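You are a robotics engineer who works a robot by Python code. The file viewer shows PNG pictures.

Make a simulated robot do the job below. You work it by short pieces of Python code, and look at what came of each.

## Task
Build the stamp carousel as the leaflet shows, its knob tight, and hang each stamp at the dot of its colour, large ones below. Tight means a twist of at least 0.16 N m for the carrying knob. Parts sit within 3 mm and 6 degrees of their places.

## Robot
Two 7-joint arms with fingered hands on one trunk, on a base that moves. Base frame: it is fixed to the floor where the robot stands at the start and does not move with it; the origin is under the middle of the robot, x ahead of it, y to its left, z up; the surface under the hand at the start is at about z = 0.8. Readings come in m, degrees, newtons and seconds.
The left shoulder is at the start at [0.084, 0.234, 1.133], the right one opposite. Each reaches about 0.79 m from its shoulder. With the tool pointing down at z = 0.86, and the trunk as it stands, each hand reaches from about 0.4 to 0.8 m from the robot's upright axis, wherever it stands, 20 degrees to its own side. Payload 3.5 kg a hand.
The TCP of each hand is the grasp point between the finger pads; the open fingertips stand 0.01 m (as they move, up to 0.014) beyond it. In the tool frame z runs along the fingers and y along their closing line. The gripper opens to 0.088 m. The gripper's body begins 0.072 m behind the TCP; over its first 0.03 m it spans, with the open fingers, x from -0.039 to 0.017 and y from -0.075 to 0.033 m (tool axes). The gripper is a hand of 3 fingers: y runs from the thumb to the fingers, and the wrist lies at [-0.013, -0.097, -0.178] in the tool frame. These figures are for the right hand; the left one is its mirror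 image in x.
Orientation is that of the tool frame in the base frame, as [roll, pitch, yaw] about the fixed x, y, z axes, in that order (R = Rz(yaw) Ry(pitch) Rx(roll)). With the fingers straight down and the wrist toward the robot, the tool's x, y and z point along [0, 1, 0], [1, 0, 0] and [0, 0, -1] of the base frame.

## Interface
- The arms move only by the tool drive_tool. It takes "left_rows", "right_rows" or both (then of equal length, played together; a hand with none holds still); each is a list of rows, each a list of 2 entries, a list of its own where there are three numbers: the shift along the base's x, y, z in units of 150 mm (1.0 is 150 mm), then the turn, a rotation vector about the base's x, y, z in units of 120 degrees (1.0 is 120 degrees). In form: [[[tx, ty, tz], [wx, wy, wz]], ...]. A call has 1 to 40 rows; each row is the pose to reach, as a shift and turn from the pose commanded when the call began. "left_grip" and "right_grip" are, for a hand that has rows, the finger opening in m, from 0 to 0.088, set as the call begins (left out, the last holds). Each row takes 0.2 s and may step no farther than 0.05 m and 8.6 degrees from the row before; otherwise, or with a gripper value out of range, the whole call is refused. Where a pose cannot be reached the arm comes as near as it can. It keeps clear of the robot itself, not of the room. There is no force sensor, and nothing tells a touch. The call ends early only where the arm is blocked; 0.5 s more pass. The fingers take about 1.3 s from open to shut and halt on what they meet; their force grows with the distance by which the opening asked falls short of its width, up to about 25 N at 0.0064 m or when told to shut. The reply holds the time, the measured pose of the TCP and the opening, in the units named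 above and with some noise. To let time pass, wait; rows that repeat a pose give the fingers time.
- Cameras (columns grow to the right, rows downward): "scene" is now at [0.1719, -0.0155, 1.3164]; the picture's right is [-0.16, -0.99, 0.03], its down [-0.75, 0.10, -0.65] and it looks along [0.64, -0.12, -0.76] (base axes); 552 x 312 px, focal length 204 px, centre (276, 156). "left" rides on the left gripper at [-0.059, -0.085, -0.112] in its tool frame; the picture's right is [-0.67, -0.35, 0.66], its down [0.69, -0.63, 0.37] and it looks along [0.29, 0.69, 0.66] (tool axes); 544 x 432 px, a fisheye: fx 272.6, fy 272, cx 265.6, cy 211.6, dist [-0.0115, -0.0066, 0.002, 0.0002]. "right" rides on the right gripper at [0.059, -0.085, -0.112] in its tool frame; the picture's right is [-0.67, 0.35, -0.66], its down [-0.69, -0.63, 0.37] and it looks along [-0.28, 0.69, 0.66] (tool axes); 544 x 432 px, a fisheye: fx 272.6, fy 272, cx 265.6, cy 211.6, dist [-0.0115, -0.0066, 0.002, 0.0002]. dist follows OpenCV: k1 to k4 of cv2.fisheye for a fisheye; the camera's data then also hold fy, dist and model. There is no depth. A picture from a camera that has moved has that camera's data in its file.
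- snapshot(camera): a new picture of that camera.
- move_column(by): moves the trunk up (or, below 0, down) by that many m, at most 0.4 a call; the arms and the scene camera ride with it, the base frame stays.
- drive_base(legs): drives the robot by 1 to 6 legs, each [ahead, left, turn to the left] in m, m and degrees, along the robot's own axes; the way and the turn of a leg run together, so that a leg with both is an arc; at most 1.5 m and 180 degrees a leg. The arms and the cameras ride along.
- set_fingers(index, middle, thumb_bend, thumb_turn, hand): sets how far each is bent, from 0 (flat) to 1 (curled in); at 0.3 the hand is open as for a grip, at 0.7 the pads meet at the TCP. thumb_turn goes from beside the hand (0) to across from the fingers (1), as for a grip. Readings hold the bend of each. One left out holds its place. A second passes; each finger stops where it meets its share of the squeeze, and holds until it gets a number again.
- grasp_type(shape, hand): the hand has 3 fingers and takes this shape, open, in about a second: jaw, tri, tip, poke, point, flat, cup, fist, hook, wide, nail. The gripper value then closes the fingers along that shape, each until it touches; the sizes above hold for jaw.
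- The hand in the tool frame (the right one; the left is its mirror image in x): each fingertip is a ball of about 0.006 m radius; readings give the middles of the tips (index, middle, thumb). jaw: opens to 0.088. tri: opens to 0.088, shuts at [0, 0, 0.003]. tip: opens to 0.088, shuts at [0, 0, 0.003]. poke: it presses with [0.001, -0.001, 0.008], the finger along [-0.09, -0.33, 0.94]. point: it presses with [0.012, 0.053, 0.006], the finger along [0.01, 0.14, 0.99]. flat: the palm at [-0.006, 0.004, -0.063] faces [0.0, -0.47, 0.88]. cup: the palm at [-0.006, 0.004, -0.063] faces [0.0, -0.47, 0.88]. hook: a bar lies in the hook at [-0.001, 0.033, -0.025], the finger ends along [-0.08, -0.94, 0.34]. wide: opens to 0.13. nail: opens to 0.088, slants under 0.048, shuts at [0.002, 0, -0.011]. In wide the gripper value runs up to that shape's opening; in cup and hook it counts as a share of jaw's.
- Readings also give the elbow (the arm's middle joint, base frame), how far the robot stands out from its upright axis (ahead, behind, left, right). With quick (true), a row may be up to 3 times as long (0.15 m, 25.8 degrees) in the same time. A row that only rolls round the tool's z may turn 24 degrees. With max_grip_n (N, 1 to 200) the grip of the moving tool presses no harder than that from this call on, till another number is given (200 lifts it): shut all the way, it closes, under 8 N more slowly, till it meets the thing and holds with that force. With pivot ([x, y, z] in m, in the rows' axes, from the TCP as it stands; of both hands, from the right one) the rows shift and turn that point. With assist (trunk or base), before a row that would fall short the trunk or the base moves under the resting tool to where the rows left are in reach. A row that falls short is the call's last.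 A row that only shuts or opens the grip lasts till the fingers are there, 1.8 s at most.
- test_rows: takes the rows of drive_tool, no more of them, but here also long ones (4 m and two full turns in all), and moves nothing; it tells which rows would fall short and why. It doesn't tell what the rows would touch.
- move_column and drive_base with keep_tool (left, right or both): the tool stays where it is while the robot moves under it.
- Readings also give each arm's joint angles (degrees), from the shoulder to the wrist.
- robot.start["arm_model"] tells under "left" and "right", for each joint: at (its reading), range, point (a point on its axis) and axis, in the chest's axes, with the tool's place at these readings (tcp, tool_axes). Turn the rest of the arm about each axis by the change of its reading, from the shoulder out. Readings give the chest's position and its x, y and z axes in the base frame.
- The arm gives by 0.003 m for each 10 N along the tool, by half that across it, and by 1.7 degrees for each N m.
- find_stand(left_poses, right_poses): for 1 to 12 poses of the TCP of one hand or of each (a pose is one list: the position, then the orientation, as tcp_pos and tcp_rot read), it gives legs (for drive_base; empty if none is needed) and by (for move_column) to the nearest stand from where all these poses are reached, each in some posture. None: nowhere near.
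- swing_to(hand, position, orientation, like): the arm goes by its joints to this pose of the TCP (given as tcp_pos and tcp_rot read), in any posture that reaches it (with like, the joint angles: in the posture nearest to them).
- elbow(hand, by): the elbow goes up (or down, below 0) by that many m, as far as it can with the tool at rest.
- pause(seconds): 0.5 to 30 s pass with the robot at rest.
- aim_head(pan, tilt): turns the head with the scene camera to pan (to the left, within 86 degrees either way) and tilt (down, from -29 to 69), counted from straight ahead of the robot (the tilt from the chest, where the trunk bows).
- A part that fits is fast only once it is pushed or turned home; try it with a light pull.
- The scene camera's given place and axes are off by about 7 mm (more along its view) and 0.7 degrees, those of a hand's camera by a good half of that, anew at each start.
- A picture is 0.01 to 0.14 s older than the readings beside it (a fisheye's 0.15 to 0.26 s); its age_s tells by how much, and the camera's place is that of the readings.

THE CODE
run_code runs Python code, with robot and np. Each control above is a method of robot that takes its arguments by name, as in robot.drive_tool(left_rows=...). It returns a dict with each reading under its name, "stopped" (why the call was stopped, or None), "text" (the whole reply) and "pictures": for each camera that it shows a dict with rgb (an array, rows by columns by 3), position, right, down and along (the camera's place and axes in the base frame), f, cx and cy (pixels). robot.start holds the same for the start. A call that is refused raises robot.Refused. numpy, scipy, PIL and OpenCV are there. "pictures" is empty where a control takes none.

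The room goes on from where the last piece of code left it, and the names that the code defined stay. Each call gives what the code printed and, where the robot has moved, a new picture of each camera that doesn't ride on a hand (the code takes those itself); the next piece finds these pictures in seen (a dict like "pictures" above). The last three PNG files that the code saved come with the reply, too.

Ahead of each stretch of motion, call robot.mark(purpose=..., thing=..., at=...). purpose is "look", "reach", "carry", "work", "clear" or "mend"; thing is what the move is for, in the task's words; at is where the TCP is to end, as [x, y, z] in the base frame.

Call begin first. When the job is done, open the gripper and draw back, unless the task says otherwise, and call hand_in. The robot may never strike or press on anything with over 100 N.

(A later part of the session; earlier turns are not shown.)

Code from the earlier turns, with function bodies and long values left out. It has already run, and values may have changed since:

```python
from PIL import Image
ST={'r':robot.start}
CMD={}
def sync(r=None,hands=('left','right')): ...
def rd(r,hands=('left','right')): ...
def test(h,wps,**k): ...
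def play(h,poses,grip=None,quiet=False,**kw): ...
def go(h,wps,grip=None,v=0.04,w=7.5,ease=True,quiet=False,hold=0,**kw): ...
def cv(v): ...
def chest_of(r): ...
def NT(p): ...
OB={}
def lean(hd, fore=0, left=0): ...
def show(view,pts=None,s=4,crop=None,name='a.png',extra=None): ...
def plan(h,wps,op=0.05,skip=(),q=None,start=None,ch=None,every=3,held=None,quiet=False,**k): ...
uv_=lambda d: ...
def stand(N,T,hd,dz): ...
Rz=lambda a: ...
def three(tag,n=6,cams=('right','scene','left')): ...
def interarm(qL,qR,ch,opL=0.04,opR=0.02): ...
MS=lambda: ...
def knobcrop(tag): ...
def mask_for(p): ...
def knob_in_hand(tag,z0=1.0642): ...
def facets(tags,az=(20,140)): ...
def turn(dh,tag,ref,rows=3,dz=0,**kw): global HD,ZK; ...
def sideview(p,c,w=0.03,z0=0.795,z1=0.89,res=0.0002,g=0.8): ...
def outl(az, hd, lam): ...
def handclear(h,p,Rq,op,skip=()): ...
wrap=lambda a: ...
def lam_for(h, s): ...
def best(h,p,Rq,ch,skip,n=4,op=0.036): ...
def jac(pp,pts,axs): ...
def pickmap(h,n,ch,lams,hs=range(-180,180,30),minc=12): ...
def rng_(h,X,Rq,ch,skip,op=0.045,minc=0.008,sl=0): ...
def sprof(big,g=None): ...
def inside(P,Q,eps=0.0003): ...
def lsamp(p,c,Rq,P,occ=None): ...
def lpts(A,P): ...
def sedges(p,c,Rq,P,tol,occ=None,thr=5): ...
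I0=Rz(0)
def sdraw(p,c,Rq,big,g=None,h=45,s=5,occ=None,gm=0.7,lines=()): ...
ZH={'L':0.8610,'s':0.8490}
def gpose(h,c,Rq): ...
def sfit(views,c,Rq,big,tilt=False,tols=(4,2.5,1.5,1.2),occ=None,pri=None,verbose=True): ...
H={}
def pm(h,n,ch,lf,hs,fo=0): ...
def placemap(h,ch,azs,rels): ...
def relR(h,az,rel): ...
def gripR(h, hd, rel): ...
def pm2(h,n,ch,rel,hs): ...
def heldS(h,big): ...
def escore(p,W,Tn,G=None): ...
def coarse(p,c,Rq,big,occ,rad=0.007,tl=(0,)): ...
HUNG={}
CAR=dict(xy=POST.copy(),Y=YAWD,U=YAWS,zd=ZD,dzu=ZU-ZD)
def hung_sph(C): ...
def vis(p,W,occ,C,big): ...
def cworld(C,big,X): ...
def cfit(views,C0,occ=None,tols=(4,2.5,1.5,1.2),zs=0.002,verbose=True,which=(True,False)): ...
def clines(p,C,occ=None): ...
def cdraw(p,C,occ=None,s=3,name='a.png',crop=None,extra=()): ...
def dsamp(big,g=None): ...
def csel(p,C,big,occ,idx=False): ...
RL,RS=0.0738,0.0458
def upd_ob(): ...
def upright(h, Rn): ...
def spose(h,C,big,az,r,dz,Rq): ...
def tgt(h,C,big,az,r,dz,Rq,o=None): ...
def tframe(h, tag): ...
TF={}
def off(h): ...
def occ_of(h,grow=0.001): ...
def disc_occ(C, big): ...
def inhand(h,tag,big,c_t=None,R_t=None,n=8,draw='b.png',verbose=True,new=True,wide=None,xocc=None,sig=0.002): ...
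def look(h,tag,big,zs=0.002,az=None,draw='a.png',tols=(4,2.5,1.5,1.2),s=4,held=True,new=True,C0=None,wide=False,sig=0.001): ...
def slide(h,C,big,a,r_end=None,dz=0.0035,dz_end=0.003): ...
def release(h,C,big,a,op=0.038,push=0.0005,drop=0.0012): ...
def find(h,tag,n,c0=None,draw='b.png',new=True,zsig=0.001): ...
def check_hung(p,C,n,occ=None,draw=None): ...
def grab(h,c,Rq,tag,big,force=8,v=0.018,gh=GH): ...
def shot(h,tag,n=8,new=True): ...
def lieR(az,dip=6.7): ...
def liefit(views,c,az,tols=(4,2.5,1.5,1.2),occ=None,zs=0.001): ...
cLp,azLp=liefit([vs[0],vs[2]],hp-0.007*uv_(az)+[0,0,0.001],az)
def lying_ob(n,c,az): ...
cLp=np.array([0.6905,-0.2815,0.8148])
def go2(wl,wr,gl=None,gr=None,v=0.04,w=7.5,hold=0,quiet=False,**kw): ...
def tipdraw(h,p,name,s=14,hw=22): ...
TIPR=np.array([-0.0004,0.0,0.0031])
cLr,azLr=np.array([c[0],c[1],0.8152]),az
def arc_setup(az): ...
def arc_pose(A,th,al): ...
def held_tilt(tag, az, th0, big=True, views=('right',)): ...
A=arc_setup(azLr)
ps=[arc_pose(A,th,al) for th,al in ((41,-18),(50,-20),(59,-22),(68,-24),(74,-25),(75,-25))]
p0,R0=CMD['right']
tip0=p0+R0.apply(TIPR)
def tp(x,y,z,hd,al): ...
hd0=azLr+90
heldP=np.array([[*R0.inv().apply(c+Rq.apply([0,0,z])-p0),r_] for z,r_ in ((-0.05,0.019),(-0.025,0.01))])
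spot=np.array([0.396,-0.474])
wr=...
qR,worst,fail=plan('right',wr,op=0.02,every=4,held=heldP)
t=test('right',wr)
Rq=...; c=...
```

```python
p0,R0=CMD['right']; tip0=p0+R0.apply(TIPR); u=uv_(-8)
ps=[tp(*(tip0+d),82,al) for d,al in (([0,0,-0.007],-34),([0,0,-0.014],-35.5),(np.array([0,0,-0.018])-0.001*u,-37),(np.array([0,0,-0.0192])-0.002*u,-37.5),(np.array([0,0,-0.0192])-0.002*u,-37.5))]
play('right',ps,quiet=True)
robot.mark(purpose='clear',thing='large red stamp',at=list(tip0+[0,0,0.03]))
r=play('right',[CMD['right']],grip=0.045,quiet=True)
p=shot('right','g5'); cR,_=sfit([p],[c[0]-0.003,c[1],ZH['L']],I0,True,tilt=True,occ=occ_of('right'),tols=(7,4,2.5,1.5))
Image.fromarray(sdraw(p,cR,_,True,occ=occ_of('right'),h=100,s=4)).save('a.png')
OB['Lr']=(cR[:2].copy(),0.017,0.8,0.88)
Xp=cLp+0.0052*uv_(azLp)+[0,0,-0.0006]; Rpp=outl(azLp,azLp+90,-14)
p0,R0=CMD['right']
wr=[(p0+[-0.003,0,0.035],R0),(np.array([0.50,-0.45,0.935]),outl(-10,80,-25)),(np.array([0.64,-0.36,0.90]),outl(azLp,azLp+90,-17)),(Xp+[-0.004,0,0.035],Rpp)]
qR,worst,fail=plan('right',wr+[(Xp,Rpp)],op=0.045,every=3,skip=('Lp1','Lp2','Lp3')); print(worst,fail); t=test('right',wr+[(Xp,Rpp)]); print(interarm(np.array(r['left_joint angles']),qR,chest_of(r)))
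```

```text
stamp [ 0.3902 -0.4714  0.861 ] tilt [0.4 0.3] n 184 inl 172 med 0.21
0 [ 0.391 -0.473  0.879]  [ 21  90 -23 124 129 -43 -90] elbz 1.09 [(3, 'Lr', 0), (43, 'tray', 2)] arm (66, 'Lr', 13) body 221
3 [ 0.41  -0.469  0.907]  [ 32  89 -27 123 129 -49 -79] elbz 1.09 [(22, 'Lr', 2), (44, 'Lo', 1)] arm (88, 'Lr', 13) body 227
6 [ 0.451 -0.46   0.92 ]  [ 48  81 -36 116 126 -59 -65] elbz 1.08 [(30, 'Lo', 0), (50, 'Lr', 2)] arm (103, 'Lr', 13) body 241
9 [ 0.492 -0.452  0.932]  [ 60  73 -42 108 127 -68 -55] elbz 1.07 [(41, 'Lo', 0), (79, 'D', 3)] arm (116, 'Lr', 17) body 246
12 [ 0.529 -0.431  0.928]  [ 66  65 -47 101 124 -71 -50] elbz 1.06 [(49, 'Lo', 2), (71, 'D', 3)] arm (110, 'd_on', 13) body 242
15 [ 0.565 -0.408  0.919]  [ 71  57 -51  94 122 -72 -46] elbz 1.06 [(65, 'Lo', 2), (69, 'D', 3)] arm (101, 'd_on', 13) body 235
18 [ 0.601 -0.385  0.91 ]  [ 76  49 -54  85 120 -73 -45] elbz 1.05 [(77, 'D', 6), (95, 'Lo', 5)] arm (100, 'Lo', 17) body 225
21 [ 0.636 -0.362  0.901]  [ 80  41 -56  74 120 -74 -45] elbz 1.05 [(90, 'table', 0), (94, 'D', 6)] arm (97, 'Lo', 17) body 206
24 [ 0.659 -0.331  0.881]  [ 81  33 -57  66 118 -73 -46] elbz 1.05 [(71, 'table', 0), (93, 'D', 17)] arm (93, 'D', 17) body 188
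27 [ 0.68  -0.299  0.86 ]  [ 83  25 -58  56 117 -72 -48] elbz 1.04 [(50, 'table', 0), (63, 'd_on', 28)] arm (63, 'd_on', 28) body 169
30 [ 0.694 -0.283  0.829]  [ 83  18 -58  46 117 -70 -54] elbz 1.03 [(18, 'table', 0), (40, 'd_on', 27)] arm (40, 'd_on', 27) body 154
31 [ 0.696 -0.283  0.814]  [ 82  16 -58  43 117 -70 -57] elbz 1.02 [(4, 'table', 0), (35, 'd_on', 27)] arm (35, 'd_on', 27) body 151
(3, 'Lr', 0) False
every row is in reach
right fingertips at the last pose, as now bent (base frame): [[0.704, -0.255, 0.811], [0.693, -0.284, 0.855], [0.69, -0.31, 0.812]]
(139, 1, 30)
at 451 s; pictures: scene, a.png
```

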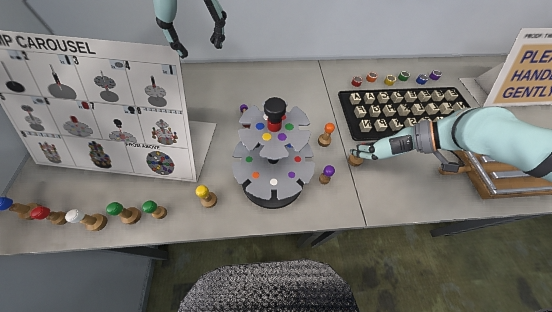

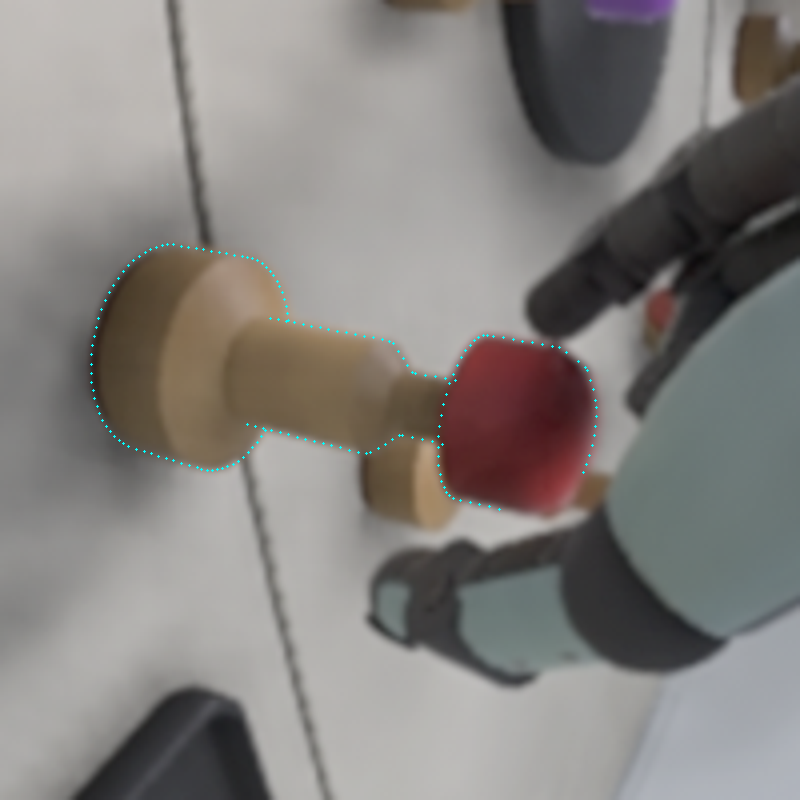

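```python
robot.mark(purpose='mend',thing='large purple stamp, lying on its side',at=list(Xp))
r=go('right',wr,v=0.035,hold=2)
p=shot('right','g6'); c,az=liefit([p],cLp,azLp,occ=occ_of('right'),tols=(6,4,2.5,1.5,1.2)); print(off('right'))
Image.fromarray(sdraw(p,c,lieR(az),True,occ=occ_of('right'),h=90,s=4)).save('a.png')
Xp=np.array([c[0],c[1],0.8150])+0.0062*uv_(az)+[0,0,-0.0007]; Rpp=outl(az,az+90,-14); pg=Xp-Rpp.apply(TIPR)+off('right')
qR,worst,fail=plan('right',[(pg,Rpp)],op=0.034,every=1,skip=('Lp1','Lp2','Lp3')); print(worst,fail)
```

```text
right t 455.2 [0.6925, -0.2829, 0.8496] [180.0, 14.2, 166.0] open 0.0446 J [82.7, 20.3, -57.0, 51.4, 115.1, -71.4, -49.3] elb [0.3559, -0.4337, 1.034]
  err mm [ 0.9 -0.2  0.4] deg 0.36
  lying: underside [ 0.6861 -0.2817  0.8156] az -13.1 n 199 med 0.24
[ 0.0009 -0.0002 -0.0006]
0 [ 0.692 -0.283  0.838]  [ 82  19 -57  48 116 -72 -53] elbz 1.03 [(28, 'table', 0), (42, 'd_on', 28)] arm (42, 'd_on', 28) body 156
1 [ 0.692 -0.283  0.827]  [ 81  18 -57  46 115 -71 -54] elbz 1.03 [(17, 'table', 0), (40, 'd_on', 27)] arm (40, 'd_on', 27) body 155
2 [ 0.692 -0.283  0.817]  [ 81  17 -56  45 115 -71 -56] elbz 1.02 [(6, 'table', 0), (37, 'd_on', 27)] arm (37, 'd_on', 27) body 152
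(6, 'table', 0) False
at 455 s; pictures: scene, a.png
```

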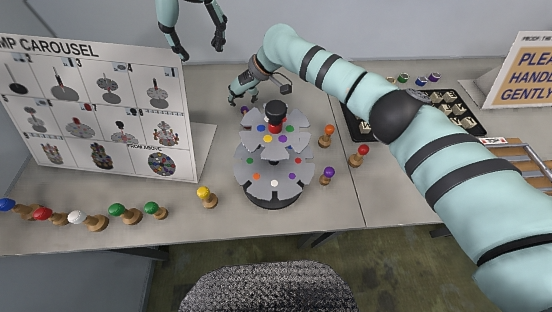

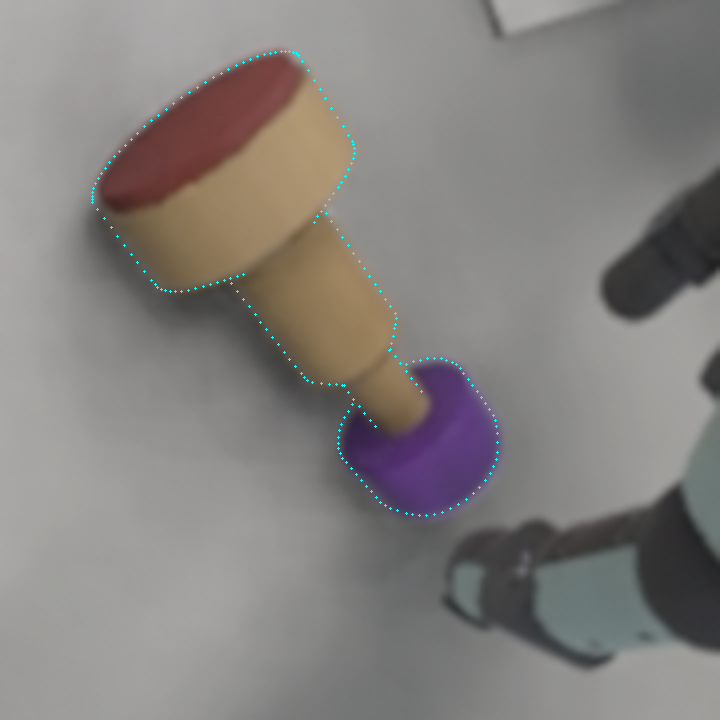

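```python
cLp,azLp=c,az
go('right',[(pg,Rpp)],v=0.018,grip=0.034,quiet=True)
r=play('right',[CMD['right']]*1,grip=0.0,max_grip_n=2,quiet=True); print(r['right_fingertips'],r['right_opening'])
p=shot('right','g7'); c,az=liefit([p],cLp,azLp,occ=occ_of('right')); pt,Rt=TF['right']
print(np.round(lieR(az).inv().apply(pt+Rt.apply(r['right_fingertips'])-c)*1000,1))
Image.fromarray(sdraw(p,c,lieR(az),True,occ=occ_of('right'),h=90,s=4)).save('a.png')
p0,R0=CMD['right']; tip0=p0+R0.apply(TIPR); u=uv_(azLp); hd0=azLp+90
wr=[tp(*(tip0+[0,0,0.012]-0.001*u),hd0,-14)+(0.012,),tp(*(tip0+[0,0,0.04]-0.008*u),hd0,-15)+(0.014,),tp(*(tip0+[0,-0.004,0.062]-0.018*u),hd0,-17)+(0.014,),tp(0.665,-0.315,0.895,hd0,-20),tp(0.625,-0.385,0.90,hd0,-30)]
qR,worst,fail=plan('right',wr,op=0.02,every=1,skip=('Lp1','Lp2','Lp3')); print(worst,fail); t=test('right',wr)
```

```text
[[-0.0004, 0.0148, 0.0027], [-0.0076, -0.0028, -0.0401], [-0.0009, -0.0199, 0.0026]] 0.0192
  lying: underside [ 0.6881 -0.2826  0.815 ] az -14.1 n 154 med 0.21
[[ -1.   15.5   6. ]
 [-43.5  -2.2  -2.5]
 [ -1.3 -19.2   6.7]]
0 [ 0.691 -0.283  0.828]  [ 81  18 -56  47 115 -71 -54] elbz 1.03 [(18, 'table', 0), (41, 'd_on', 28)] arm (41, 'd_on', 28) body 155
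1 [ 0.688 -0.282  0.842]  [ 81  20 -56  51 115 -72 -51] elbz 1.03 [(31, 'table', 0), (44, 'd_on', 28)] arm (44, 'd_on', 28) body 159
2 [ 0.684 -0.281  0.855]  [ 82  22 -57  55 114 -72 -49] elbz 1.03 [(45, 'table', 0), (48, 'd_on', 28)] arm (48, 'd_on', 28) body 163
3 [ 0.679 -0.282  0.868]  [ 82  24 -57  60 113 -71 -46] elbz 1.04 [(53, 'd_on', 28), (57, 'table', 0)] arm (53, 'd_on', 28) body 168
4 [ 0.674 -0.284  0.879]  [ 82  27 -57  64 113 -71 -44] elbz 1.04 [(60, 'd_on', 28), (69, 'table', 0)] arm (60, 'd_on', 28) body 174
5 [ 0.67  -0.297  0.887]  [ 81  29 -56  67 113 -71 -44] elbz 1.04 [(69, 'd_on', 29), (76, 'table', 0)] arm (69, 'd_on', 29) body 180
6 [ 0.666 -0.309  0.894]  [ 81  32 -56  70 113 -70 -44] elbz 1.05 [(78, 'd_on', 29), (84, 'table', 0)] arm (78, 'd_on', 29) body 185
7 [ 0.66  -0.321  0.898]  [ 79  34 -55  73 112 -70 -44] elbz 1.05 [(83, 'd_on', 17), (88, 'table', 0)] arm (83, 'd_on', 17) body 192
8 [ 0.653 -0.334  0.899]  [ 78  37 -54  76 111 -69 -45] elbz 1.04 [(88, 'd_on', 17), (88, 'table', 0)] arm (88, 'd_on', 17) body 199
9 [ 0.645 -0.346  0.9  ]  [ 76  40 -53  80 110 -67 -46] elbz 1.04 [(85, 'Lo', 17), (89, 'table', 0)] arm (85, 'Lo', 17) body 206
10 [ 0.638 -0.359  0.901]  [ 74  43 -52  83 109 -66 -47] elbz 1.04 [(79, 'Lo', 17), (88, 'D', 6)] arm (79, 'Lo', 17) body 213
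11 [ 0.631 -0.372  0.902]  [ 72  45 -51  85 108 -65 -49] elbz 1.04 [(75, 'Lo', 17), (86, 'D', 6)] arm (75, 'Lo', 17) body 218
12 [ 0.623 -0.385  0.902]  [ 70  47 -50  88 108 -64 -50] elbz 1.03 [(73, 'Lo', 17), (85, 'D', 6)] arm (73, 'Lo', 17) body 223
(18, 'table', 0) False
every row is in reach
right fingertips at the last pose, as now bent (base frame): [[0.629, -0.371, 0.9], [0.609, -0.384, 0.942], [0.621, -0.404, 0.9]]
at 457 s; pictures: scene, a.png
```

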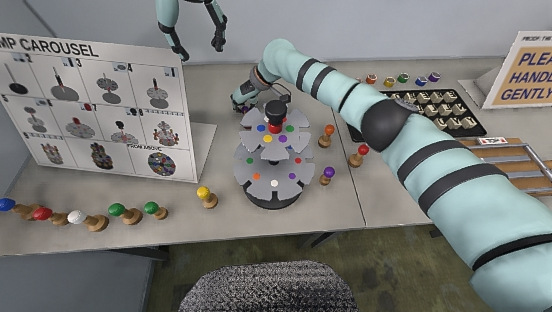

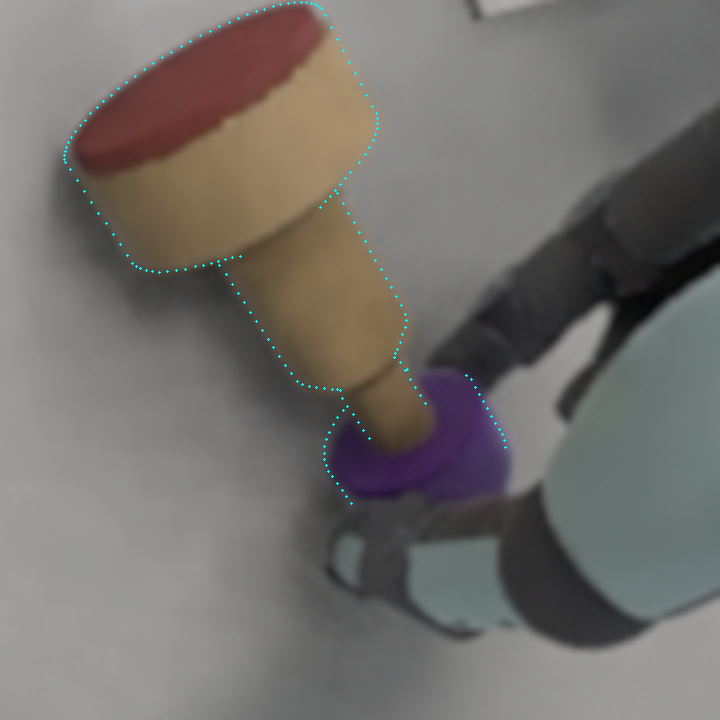

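```python
wr=[tp(*(tip0+[0,0,0.012]-0.002*u),hd0,-14)+(0.012,),tp(*(tip0+[0,0,0.038]-0.014*u),hd0,-16)+(0.014,),tp(*(tip0+[0,-0.003,0.056]-0.032*u),hd0,-19)+(0.014,),tp(0.65,-0.31,0.888,hd0,-24),tp(0.622,-0.385,0.895,hd0,-33)]
r=go('right',wr,v=0.022,w=5,hold=1)
for k in ('Lp1','Lp2','Lp3'): OB.pop(k)
c,Rq,low=held_tilt('g8',azLp,80)
```

```text
right t 460.7 [0.621, -0.3836, 0.8976] [179.9, 33.1, 166.8] open 0.0192 J [69.5, 49.6, -51.9, 92.0, 103.6, -58.0, -50.3] elb [0.2441, -0.5625, 1.0329]
  err mm [1.  0.9 0.2] deg 0.15
  elevation 96.7 side 0.3 lowest z 0.8284 c [ 0.6239 -0.386   0.8893] tips [[-1.0, 14.7, 5.8], [-1.4, -17.2, 7.1]] 0.0192 med 0.16
at 461 s; pictures: scene, a.png
```

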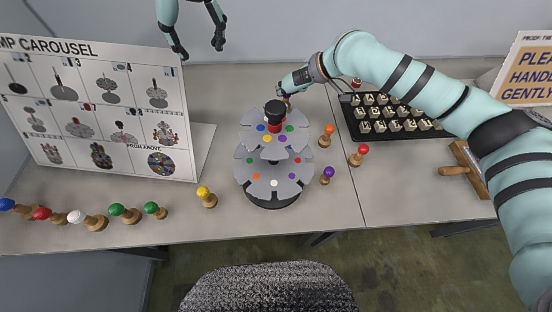

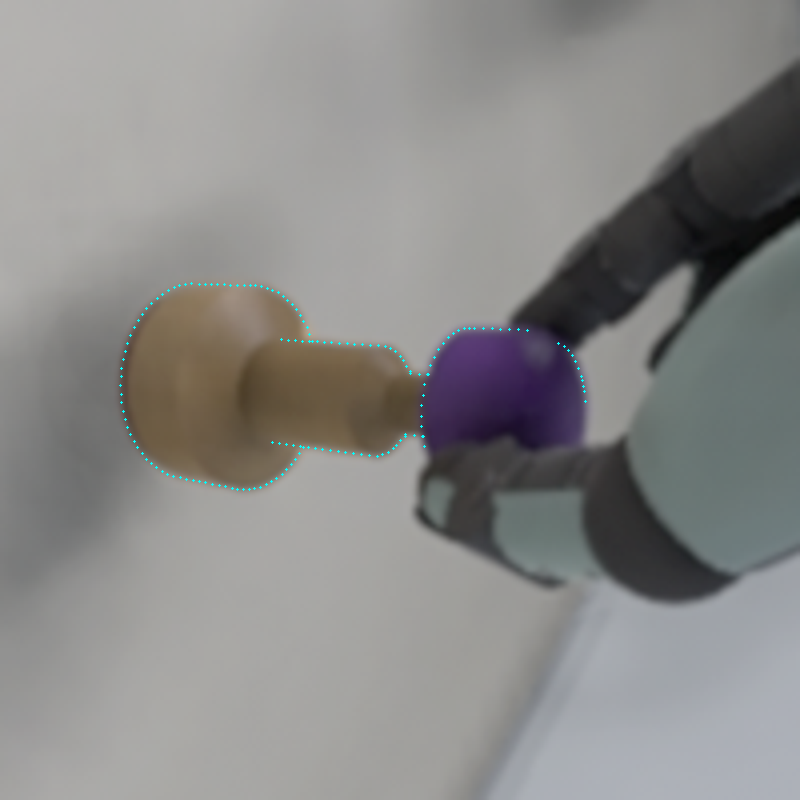

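```python
pt,Rt=TF['right']; H['right']=(Rt.inv().apply(c-pt),Rt.inv()*Rq,c,Rq,None)
for st_ in ((0.035,-0.0145,-25,0.11),):
    chB=stand(*st_); print(st_)
    print(' Lb',pm2('left','Lb',chB,-90,range(-30,50,20))); print(' Lw',pm2('left','Lw',chB,-90,range(-70,10,20))); print(' Ly',pm2('left','Ly',chB,-90,range(-110,-10,20))); print(' Lg',pm2('left','Lg',chB,90,range(-70,10,20)))
    print(' Lo',pm2('right','Lo',chB,-90,range(-10,70,20))); print(' Lr',pm2('right','Lr',chB,-90,range(30,130,20)))
    placemap('left',chB,(62,),(90,)); placemap('left',chB,(107,152,197),(-90,)); placemap('right',chB,(107,137,167,197),(-90,))
```

```text
(0.035, -0.0145, -25, 0.11)
 Lb [(-30, 31, 'sill', 36, '100%'), (-10, 36, 'sill', 112, '100%'), (10, 27, 'sill', 120, '100%'), (30, 20, 'sill', 126, '100%')]
 Lw [(-70, 15, 'Lg', 64, '100%'), (-50, 24, 'Lg', 21, '100%'), (-30, 34, 'Lg', 101, '100%'), (-10, 42, 'Lg', 81, '100%')]
 Ly [(-110, 29, 'D', 115, '100%'), (-90, 26, 'D', -2, '100%'), (-70, 20, 'D', 28, '100%'), (-50, 21, 'D', 117, '100%'), (-30, 29, 'D', 137, '100%')]
 Lg [(-70, 19, 'sg', -39, '100%'), (-30, 38, 'sg', 99, '100%'), (-10, 37, 'Lw', 92, '100%')]
 Lo [(-10, 22, 'd_on', 91, '100%'), (10, 43, 'Lr', 102, '100%'), (30, 38, 'Lr', 43, '100%')]
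 Lr [(30, 36, 'tray', -16, '100%'), (110, 28, 'tray', -97, '100%')]
    l 62 [(90, 60, 107, 112, '91%')]
    l 107 [(-90, 60, 90, -87, '100%')]
    l 152 [(-90, 61, 111, 26, '100%')]
    l 197 [(-90, 61, 101, 82, '86%')]
    r 107 [(-90, 61, 107, 90, '86%')]
    r 137 [(-90, 61, 117, 57, '96%')]
    r 167 [(-90, 61, 113, 8, '100%')]
    r 197 [(-90, 61, 97, -89, '100%')]
at 461 s; pictures: none, as the robot has not moved
```

```python
robot.mark(purpose='carry',thing='large purple stamp',at=list(np.array([*CAR['xy'],0.912])+RL*uv_(197)))
r=robot.move_column(by=0.12); ST['r']=r; sync(r); rd(r); print(r['stopped'],r['right_opening'])
if r['right_opening']>0.015:
    r=robot.drive_base(legs=[[-0.09,0,0]]); ST['r']=r; sync(r); rd(r); print(r['stopped'],r['robot x, y, heading'],NT([*r['robot x, y, heading'][:2],0]))
    H['right']=inhand('right','g9',True,*H['right'][:2],wide=True,sig=0.004)
    ps=three('g9',8,('scene',))[0]; Cs_=cfit([ps],CAR); show(ps,{},2.5,None,'a.png')
```

```text
left t 462.7 [0.5795, -0.1923, 1.2205] [-179.8, 0.1, 4.5] open 0.039 J [91.0, 58.6, -56.1, 99.4, 125.1, -83.4, 27.1] elb [0.5476, 0.1792, 1.3101]
right t 462.7 [0.6215, -0.385, 1.0162] [-179.8, 33.5, 167.0] open 0.0192 J [61.0, 38.5, -44.6, 78.5, 104.0, -65.6, -58.3] elb [0.2317, -0.5167, 1.1364]
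None 0.0192
left t 464.4 [0.4968, -0.1522, 1.2202] [-179.9, -0.1, 4.6] open 0.039 J [91.0, 58.6, -56.1, 99.3, 125.1, -83.4, 27.0] elb [0.4639, 0.2152, 1.3066]
right t 464.4 [0.537, -0.3445, 1.0189] [179.9, 33.3, 166.9] open 0.0192 J [61.4, 38.4, -44.6, 77.9, 104.7, -66.1, -58.2] elb [0.1503, -0.478, 1.1392]
None [0.0289, -0.0211, -25.3] [ 0.0351 -0.007   0.    ]
  held: tilt [-4.6  1.1] grip centre in tool [-1.  -1.3  3.6] tips (r,z) [[14.7, 5.7], [16.7, 49.3], [17.2, 7.2]] 0.0192
  carousel [ 0.4514 -0.2514] zd 0.9036 Y -118.0 U -120.2 inl (573, 603) [302, 290] med 0.21
at 464 s; pictures: scene, b.png, a.png
```

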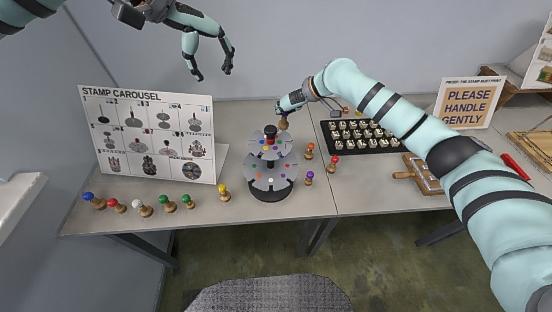

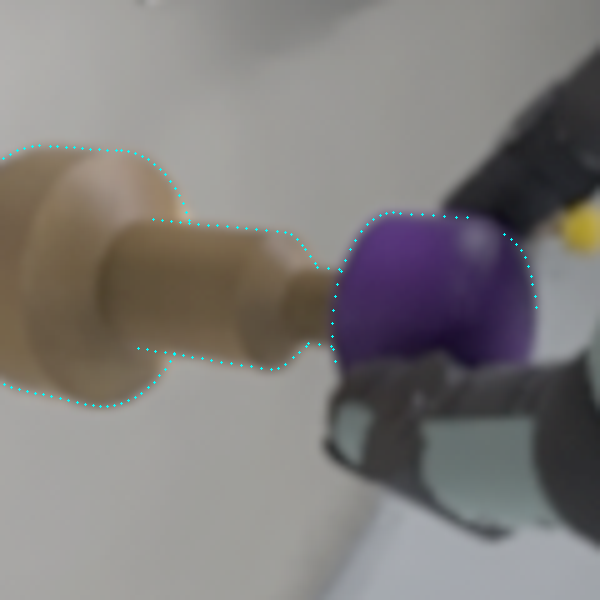

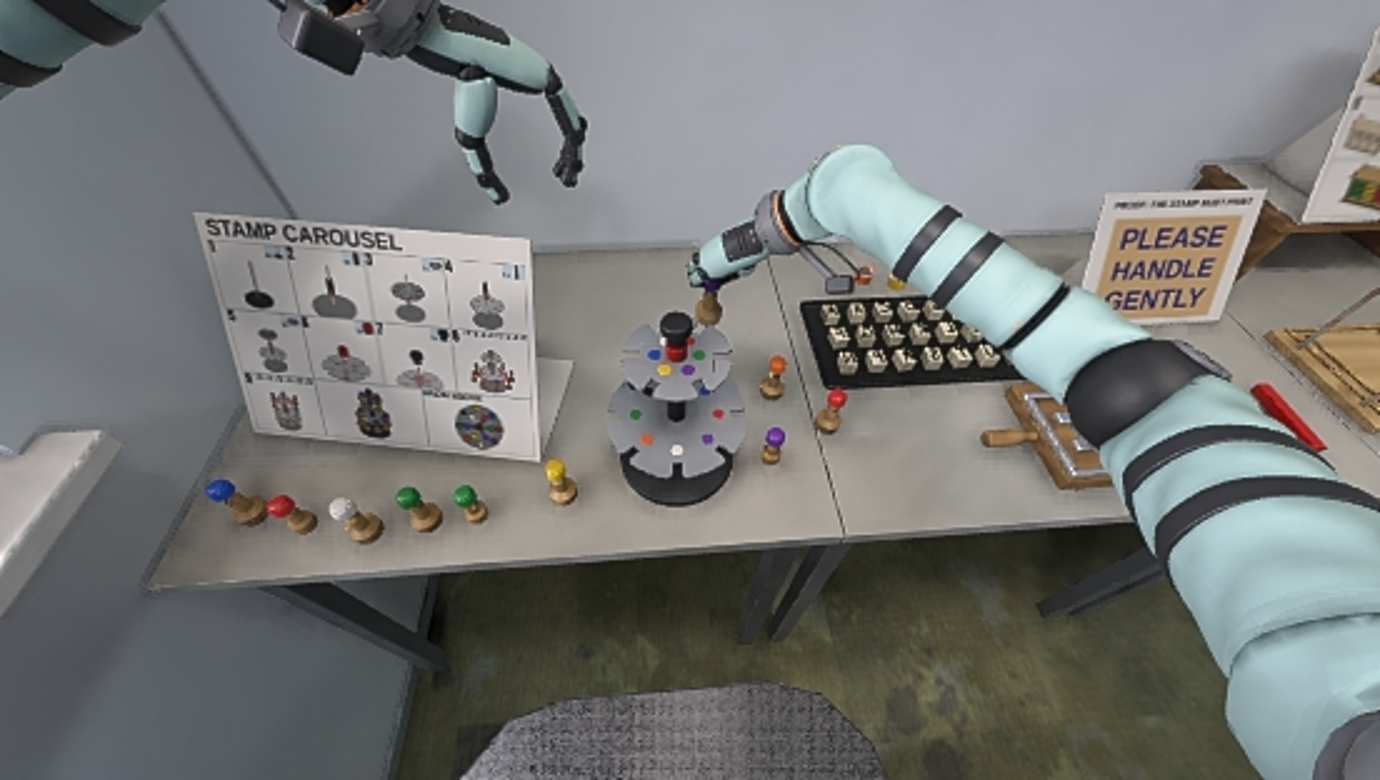

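```python
az=CAR['Y']+315; Ri=upright('right',outl(az,az-90,28)); print(np.round(Ri.apply([0,0,-1]),3))
sR=lambda a,r_,dz,R_: spose('right',CAR,True,a,r_,dz,R_)
wr=[sR(275,0.135,0.105,Rz(-20)*Ri),sR(235,0.13,0.10,Rz(-8)*Ri),sR(az+3,0.121,0.078,Ri),sR(az,0.119,0.02,Ri)+(0.03,),sR(az,0.112,0.007,Ri)+(0.015,),sR(az,0.101,0.0045,Ri)+(0.012,)]
qR,worst,fail=plan('right',wr+[sR(az,RL,0.0045,Ri)],op=0.02,every=3,held=heldS('right',True)); print(worst,fail); t=test('right',wr)
cG=np.array([*OB['Lg'][0],ZH['L']]); Rg=gripR('left',-25,90); pg,_=gpose('left',cG,Rg)
wl=[(np.array([0.50,0.0,1.07]),lean(-50,0,8)),(pg+[0,0,0.04],Rg)]
qL,worst,fail=plan('left',wl+[(pg,Rg)],op=0.04,every=4,skip=('Lg',)); print(worst,fail); t=test('left',wl+[(pg,Rg)])
```

```text
[-0.458 -0.144  0.877]
0 [ 0.524 -0.351  1.019]  [ 60  40 -44  78 108 -68 -61] elbz 1.14 [(28, 'd_on', 3), (49, 'D', 32)] arm (79, 'd_on', 13) body 209
3 [ 0.484 -0.372  1.018]  [ 57  45 -42  82 117 -75 -65] elbz 1.14 [(29, 'd_on', 3), (48, 'D', 32)] arm (93, 'd_on', 13) body 225
6 [ 0.444 -0.379  1.017]  [ 54  50 -41  88 124 -79 -68] elbz 1.14 [(37, 'd_on', 3), (47, 'D', 32)] arm (104, 'd_on', 13) body 237
9 [ 0.401 -0.365  1.014]  [ 49  55 -39  96 127 -81 -69] elbz 1.14 [(37, 'd_on', 1), (42, 'D', 32)] arm (108, 'd_on', 13) body 239
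12 [ 0.366 -0.344  1.008]  [ 46  57 -39 104 129 -81 -71] elbz 1.13 [(38, 'D', 32), (41, 'd_on', 1)] arm (109, 'd_on', 13) body 232
15 [ 0.344 -0.308  0.996]  [ 44  56 -40 110 126 -80 -70] elbz 1.12 [(25, 'D', 32), (43, 'd_on', 1)] arm (97, 'd_on', 13) body 211
18 [ 0.335 -0.287  0.939]  [ 38  52 -43 109 119 -77 -74] elbz 1.09 [(18, 'D', 32), (54, 'base', 32)] arm (73, 'd_on', 13) body 196
21 [ 0.364 -0.277  0.917]  [ 40  46 -45 102 116 -77 -77] elbz 1.08 [(-2, 'D', 34), (21, 'base', 32)] arm (41, 'd_on', 13) body 193
22 [ 0.378 -0.272  0.917]  [ 42  43 -46  99 116 -77 -77] elbz 1.07 [(-2, 'D', 34), (20, 'base', 32)] arm (26, 'd_on', 13) body 193
(-2, 'D', 34) False
every row is in reach
right fingertips at the last pose, as now bent (base frame): [[0.35, -0.269, 0.913], [0.341, -0.289, 0.956], [0.359, -0.298, 0.914]]
0 [ 0.497 -0.142  1.21 ]  [ 89  60 -56 101 123 -81  29] elbz 1.30 [(152, 'wall', 24), (154, 'knob', 0)] arm (152, 'wall', 24) body 205
4 [ 0.498 -0.099  1.168]  [ 82  69 -57 112 115 -74  37] elbz 1.29 [(110, 'wall', 24), (148, 'knob', 0)] arm (110, 'wall', 24) body 180
8 [ 0.499 -0.057  1.126]  [ 74  78 -58 121 106 -67  45] elbz 1.28 [(78, 'wall', 24), (152, 'd_on', 0)] arm (78, 'wall', 24) body 167
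12 [ 0.5   -0.014  1.084]  [ 66  85 -58 127  96 -60  53] elbz 1.27 [(54, 'wall', 24), (159, 'leaf', 1)] arm (54, 'wall', 24) body 160
16 [0.505 0.017 1.034]  [ 56  89 -60 129  82 -52  62] elbz 1.26 [(43, 'wall', 24), (146, 'leaf', 1)] arm (43, 'wall', 24) body 164
20 [0.512 0.043 0.981]  [ 46  89 -61 128  65 -46  73] elbz 1.25 [(37, 'wall', 24), (107, 'sg', 1)] arm (37, 'wall', 24) body 173
24 [0.52  0.068 0.927]  [ 36  86 -60 124  50 -42  84] elbz 1.22 [(33, 'wall', 24), (64, 'sg', 0)] arm (33, 'wall', 24) body 185
28 [0.522 0.077 0.87 ]  [ 29  80 -60 117  39 -39  88] elbz 1.18 [(38, 'wall', 24), (41, 'sg', 0)] arm (38, 'wall', 24) body 191
(33, 'wall', 24) False
every row is in reach
left fingertips at the last pose, as now bent (base frame): [[0.544, 0.061, 0.867], [0.55, 0.073, 0.864], [0.499, 0.088, 0.868]]
at 464 s; pictures: scene
```

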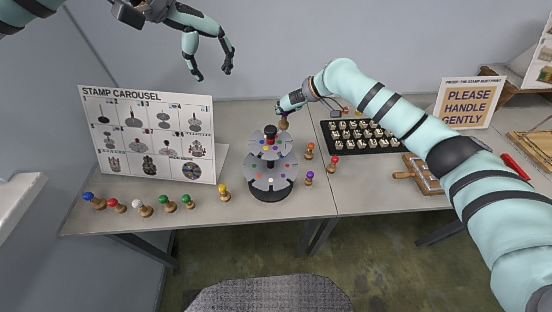

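```python
robot.mark(purpose='carry',thing='large purple stamp',at=list(sR(az,RL,0.003,Ri)[0]))
r=go2(wl,wr,v=0.032,hold=2)
C=look('right','g10',True,az=315,wide=True)
```

```text
left t 468.6 [0.5237, 0.0769, 0.9096] [-179.8, 14.0, 64.8] open 0.039 J [31.8, 85.9, -58.5, 123.1, 46.0, -41.0, 87.3] elb [0.3621, 0.4054, 1.2106]
right t 468.6 [0.3524, -0.2811, 0.9156] [180.0, 28.4, -163.0] open 0.0192 J [38.2, 47.7, -44.5, 104.9, 115.7, -76.6, -75.8] elb [0.0401, -0.5016, 1.0771]
  carousel [ 0.449  -0.2529] zd 0.9045 Y -118.0 U -117.1 inl (220, 256) [207, 38] med 0.22
  held: tilt [-0.4 -0.2] grip centre in tool [-0.9 -1.5  3.4] tips (r,z) [[15.0, 5.6], [15.9, 49.3], [17.0, 7.1]] 0.0192
  neck: r 98.7 side 1.8 mm, head over disc 3.3 mm off [-0.5  2.2  0.3]
at 469 s; pictures: scene, a.png
```

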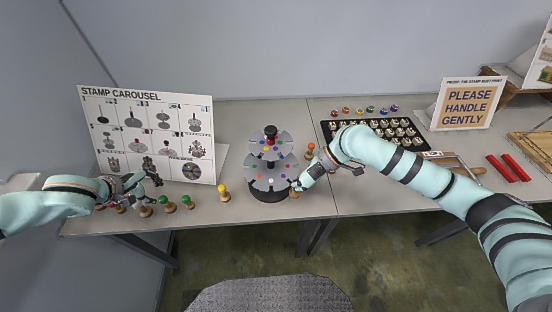

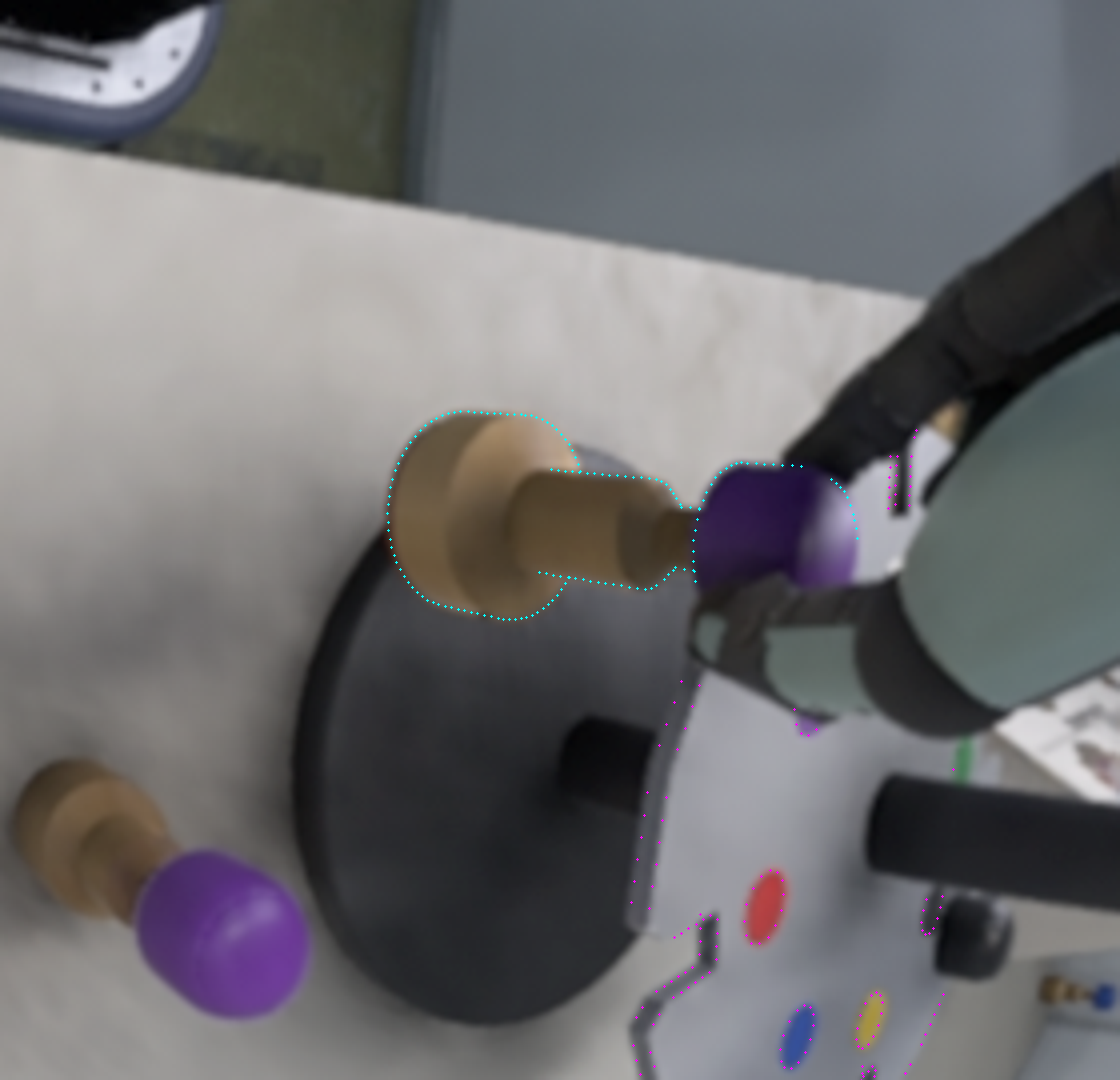

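```python
def scene_check(h,tag,big,a,C,draw='b.png'):
    ps=three(tag,16,('scene',))[0]; ct,Rt_,c,Rq,_=H[h]; oc=occ_of(h,0.002)
    body=[[*(c+Rq.apply([0,0,z])),r_] for z,r_ in ((0.006,0.0145),(-0.02,0.01),(-0.033,0.01),(-0.052,0.02))]
    Cs=cfit([ps],dict(C,U=CAR['U']),np.vstack([oc,body]),zs=0.0003,tols=(2,1.5,1.2)); zt=Cs['zd']+(0 if big else Cs['dzu']); z0=zt+C['neck'][2]; R0_=Rq
    xo=np.vstack([oc,disc_occ(Cs,big),hung_sph(Cs)]); c0=c+[*(Cs['xy']-C['xy']),0]
    c2,R2=sfit([ps],c0,Rq,big,tilt=True,occ=xo,tols=(2,1.5,1.2),pri=lambda c_,R_:np.r_[np.full(4,(c_[2]-z0)/0.0003),(R_.apply([0,0,1])-R0_.apply([0,0,1]))/0.003],verbose=False)
    d=Rz(-(Cs['Y'] if big else Cs['U'])-a).apply(c2-0.0065*R2.apply([0,0,1])-[*Cs['xy'],0]); print('  scene: neck r %.1f side %.1f'%(d[0]*1000,d[1]*1000))
    if draw: Image.fromarray(sdraw(ps,c2,R2,big,occ=xo,h=30,s=12,lines=clines(ps,Cs,np.vstack([oc,body])))).save(draw)
    return d,Cs
d,Cs_=scene_check('right','g10',True,315,C)
```

```text
carousel [ 0.4501 -0.2511] zd 0.9045 Y -118.2 U -119.7 inl (546, 582) [286, 285] med 0.20
  scene: neck r 101.1 side 3.9
at 469 s; pictures: b.png
```

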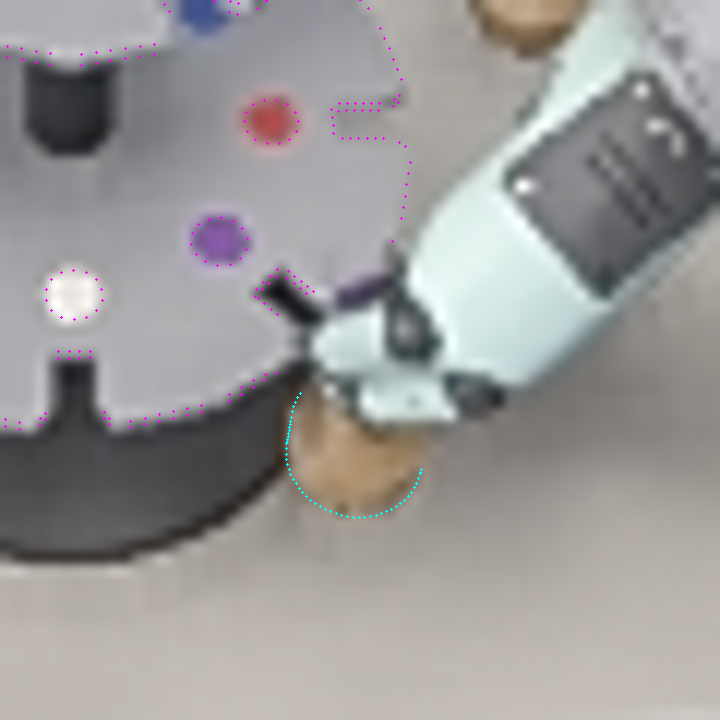

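```python
C['neck']=np.array([0.0990,0.0023,0.0033]); C['U']=CAR['U']
r=slide('right',C,True,315,dz=0.004,dz_end=0.0035)
C=look('right','g11',True,az=315,C0=C); C['U']=CAR['U']; d,Cs_=scene_check('right','g11',True,315,C)
```

```text
carousel [ 0.4493 -0.2519] zd 0.9049 Y -117.6 U -113.0 inl (221, 241) [217, 13] med 0.20
  held: tilt [-1.4 -0.7] grip centre in tool [-0.4 -2.5  2.1] tips (r,z) [[15.9, 4.7], [14.0, 48.7], [16.0, 6.2]] 0.0192
  neck: r 75.0 side 0.4 mm, head over disc 3.6 mm off [-0.2  1.7  0.6]
  carousel [ 0.4498 -0.2509] zd 0.9049 Y -117.8 U -119.3 inl (499, 529) [224, 294] med 0.18
  scene: neck r 75.9 side 1.8
at 470 s; pictures: scene, a.png, b.png
```

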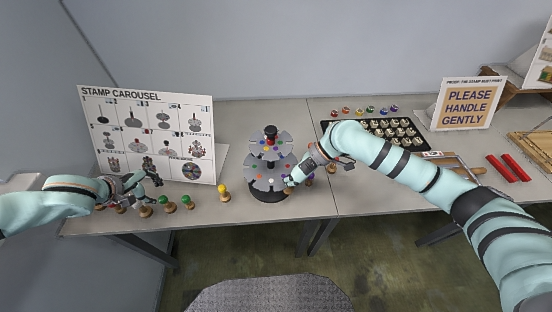

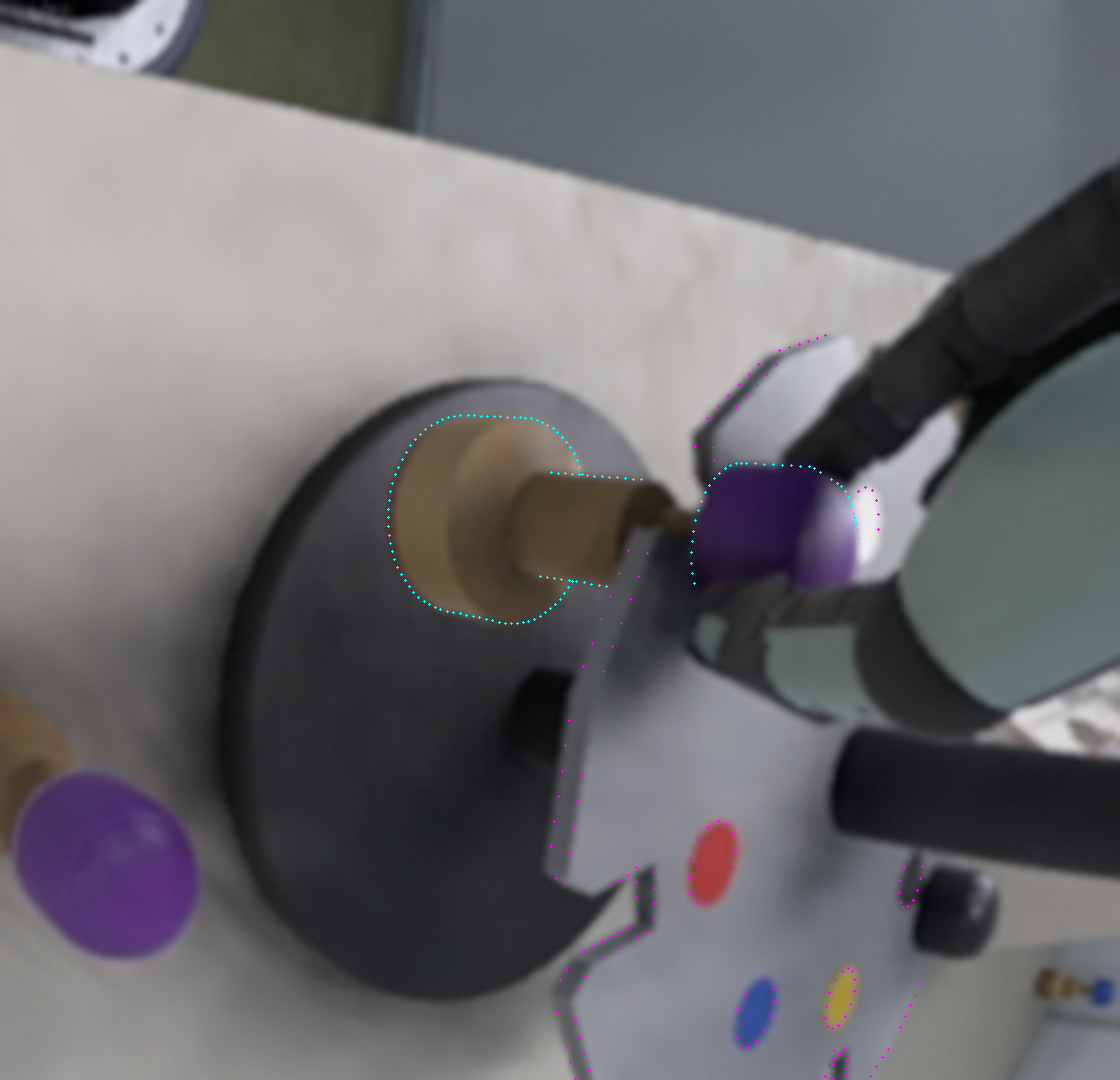

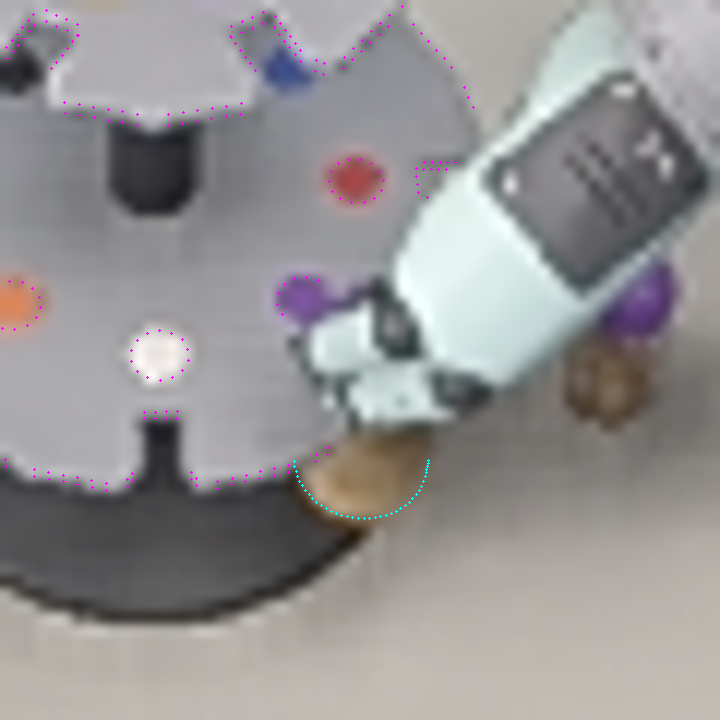

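```python
C['neck'][0]=0.0754
robot.mark(purpose='carry',thing='large purple stamp',at=list(CMD['right'][0]))
def release(h,C,big,a,op=0.04,push=0.0005,drop=0.0012,thing=''):
    az=(C['Y'] if big else C['U'])+a; r0,s0,z0=C['neck']; p0,Rq=CMD[h]; dr=(RL if big else RS)-push-r0
    p1=p0+Rz(az).apply([np.clip(dr,-0.004,0),0,0])+[0,0,min(0,drop-z0)]
    play(h,[(p1,Rq)]*2,quiet=True)
    robot.mark(purpose='clear',thing=thing,at=list(p1+0.035*uv_(az)+[0,0,0.02]))
    return play(h,[(p1,Rq)],grip=op,quiet=True)
release('right',C,True,315,thing='large purple stamp')
HUNG['Lp']=(True,315); CAR.update(Y=-117.7,xy=np.array([0.4505,-0.2512]),zd=0.904); upd_ob()
az=CAR['Y']+315; p0,R0=CMD['right']
cO=np.array([*OB['Lo'][0],ZH['L']]); Ro=gripR('right',22,-90); TIP={'right':TIPR,'left':np.array([-0.0005,0.0,0.0025])}
def tpose(h,c,Rq,gh=0.006): return np.array(c)+[0,0,gh]-Rq.apply(TIP[h]),Rq
po,_=tpose('right',cO,Ro)
wr=[(p0+0.03*uv_(az)+[0,0,0.012],R0,0.025),(np.array([0.35,-0.35,0.95]),lean(80,0,24)),(np.array([0.42,-0.425,0.945]),lean(48,0,20)),(po+[0,0,0.035],Ro)]
qR,worst,fail=plan('right',wr+[(po,Ro)],op=0.04,every=3,skip=('Lo',)); print(worst,fail); t=test('right',wr+[(po,Ro)])
```

```text
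0 [ 0.356 -0.277  0.924]  [ 39  47 -45 105 116 -77 -75] elbz 1.08 [(13, 'hLp', 2), (14, 'D', 2)] arm (48, 'd_on', 13) body 192
3 [ 0.349 -0.299  0.934]  [ 37  51 -43 108 114 -73 -69] elbz 1.09 [(14, 'hLp', 1), (26, 'D', 1)] arm (64, 'd_on', 13) body 198
6 [ 0.349 -0.322  0.941]  [ 36  55 -41 110 111 -70 -62] elbz 1.10 [(23, 'hLp', 1), (34, 'D', 0)] arm (75, 'd_on', 13) body 205
9 [ 0.35  -0.344  0.948]  [ 36  58 -40 111 107 -67 -54] elbz 1.11 [(41, 'hLp', 1), (44, 'D', 0)] arm (86, 'd_on', 13) body 210
12 [ 0.364 -0.365  0.949]  [ 37  58 -40 109 103 -64 -47] elbz 1.11 [(44, 'D', 0), (45, 'd_on', 7)] arm (87, 'd_on', 13) body 218
15 [ 0.383 -0.386  0.948]  [ 38  57 -40 106  98 -63 -40] elbz 1.11 [(46, 'D', 0), (48, 'd_on', 7)] arm (87, 'd_on', 13) body 224
18 [ 0.403 -0.406  0.946]  [ 40  56 -40 102  93 -62 -31] elbz 1.11 [(53, 'D', 0), (58, 'd_on', 6)] arm (90, 'd_on', 13) body 229
21 [ 0.422 -0.425  0.944]  [ 42  54 -41  98  87 -61 -23] elbz 1.11 [(56, 'Lr', 2), (66, 'D', 0)] arm (95, 'd_on', 13) body 231
24 [ 0.442 -0.428  0.93 ]  [ 43  50 -42  95  75 -61 -11] elbz 1.10 [(47, 'Lr', 2), (61, 'D', 3)] arm (85, 'd_on', 13) body 222
27 [ 0.462 -0.432  0.917]  [ 44  45 -43  91  65 -62   0] elbz 1.09 [(45, 'Lr', 2), (63, 'D', 3)] arm (78, 'd_on', 13) body 212
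30 [ 0.48  -0.434  0.899]  [ 44  39 -43  86  56 -63   9] elbz 1.07 [(50, 'Lr', 2), (64, 'D', 6)] arm (71, 'd_on', 15) body 199
32 [ 0.48  -0.434  0.87 ]  [ 43  37 -44  82  52 -58   6] elbz 1.06 [(42, 'Lr', 5), (53, 'D', 9)] arm (62, 'D', 17) body 192
(13, 'hLp', 2) False
every row is in reach
right fingertips at the last pose, as now bent (base frame): [[0.506, -0.427, 0.866], [0.475, -0.429, 0.908], [0.456, -0.446, 0.867]]
at 472 s; pictures: scene
```

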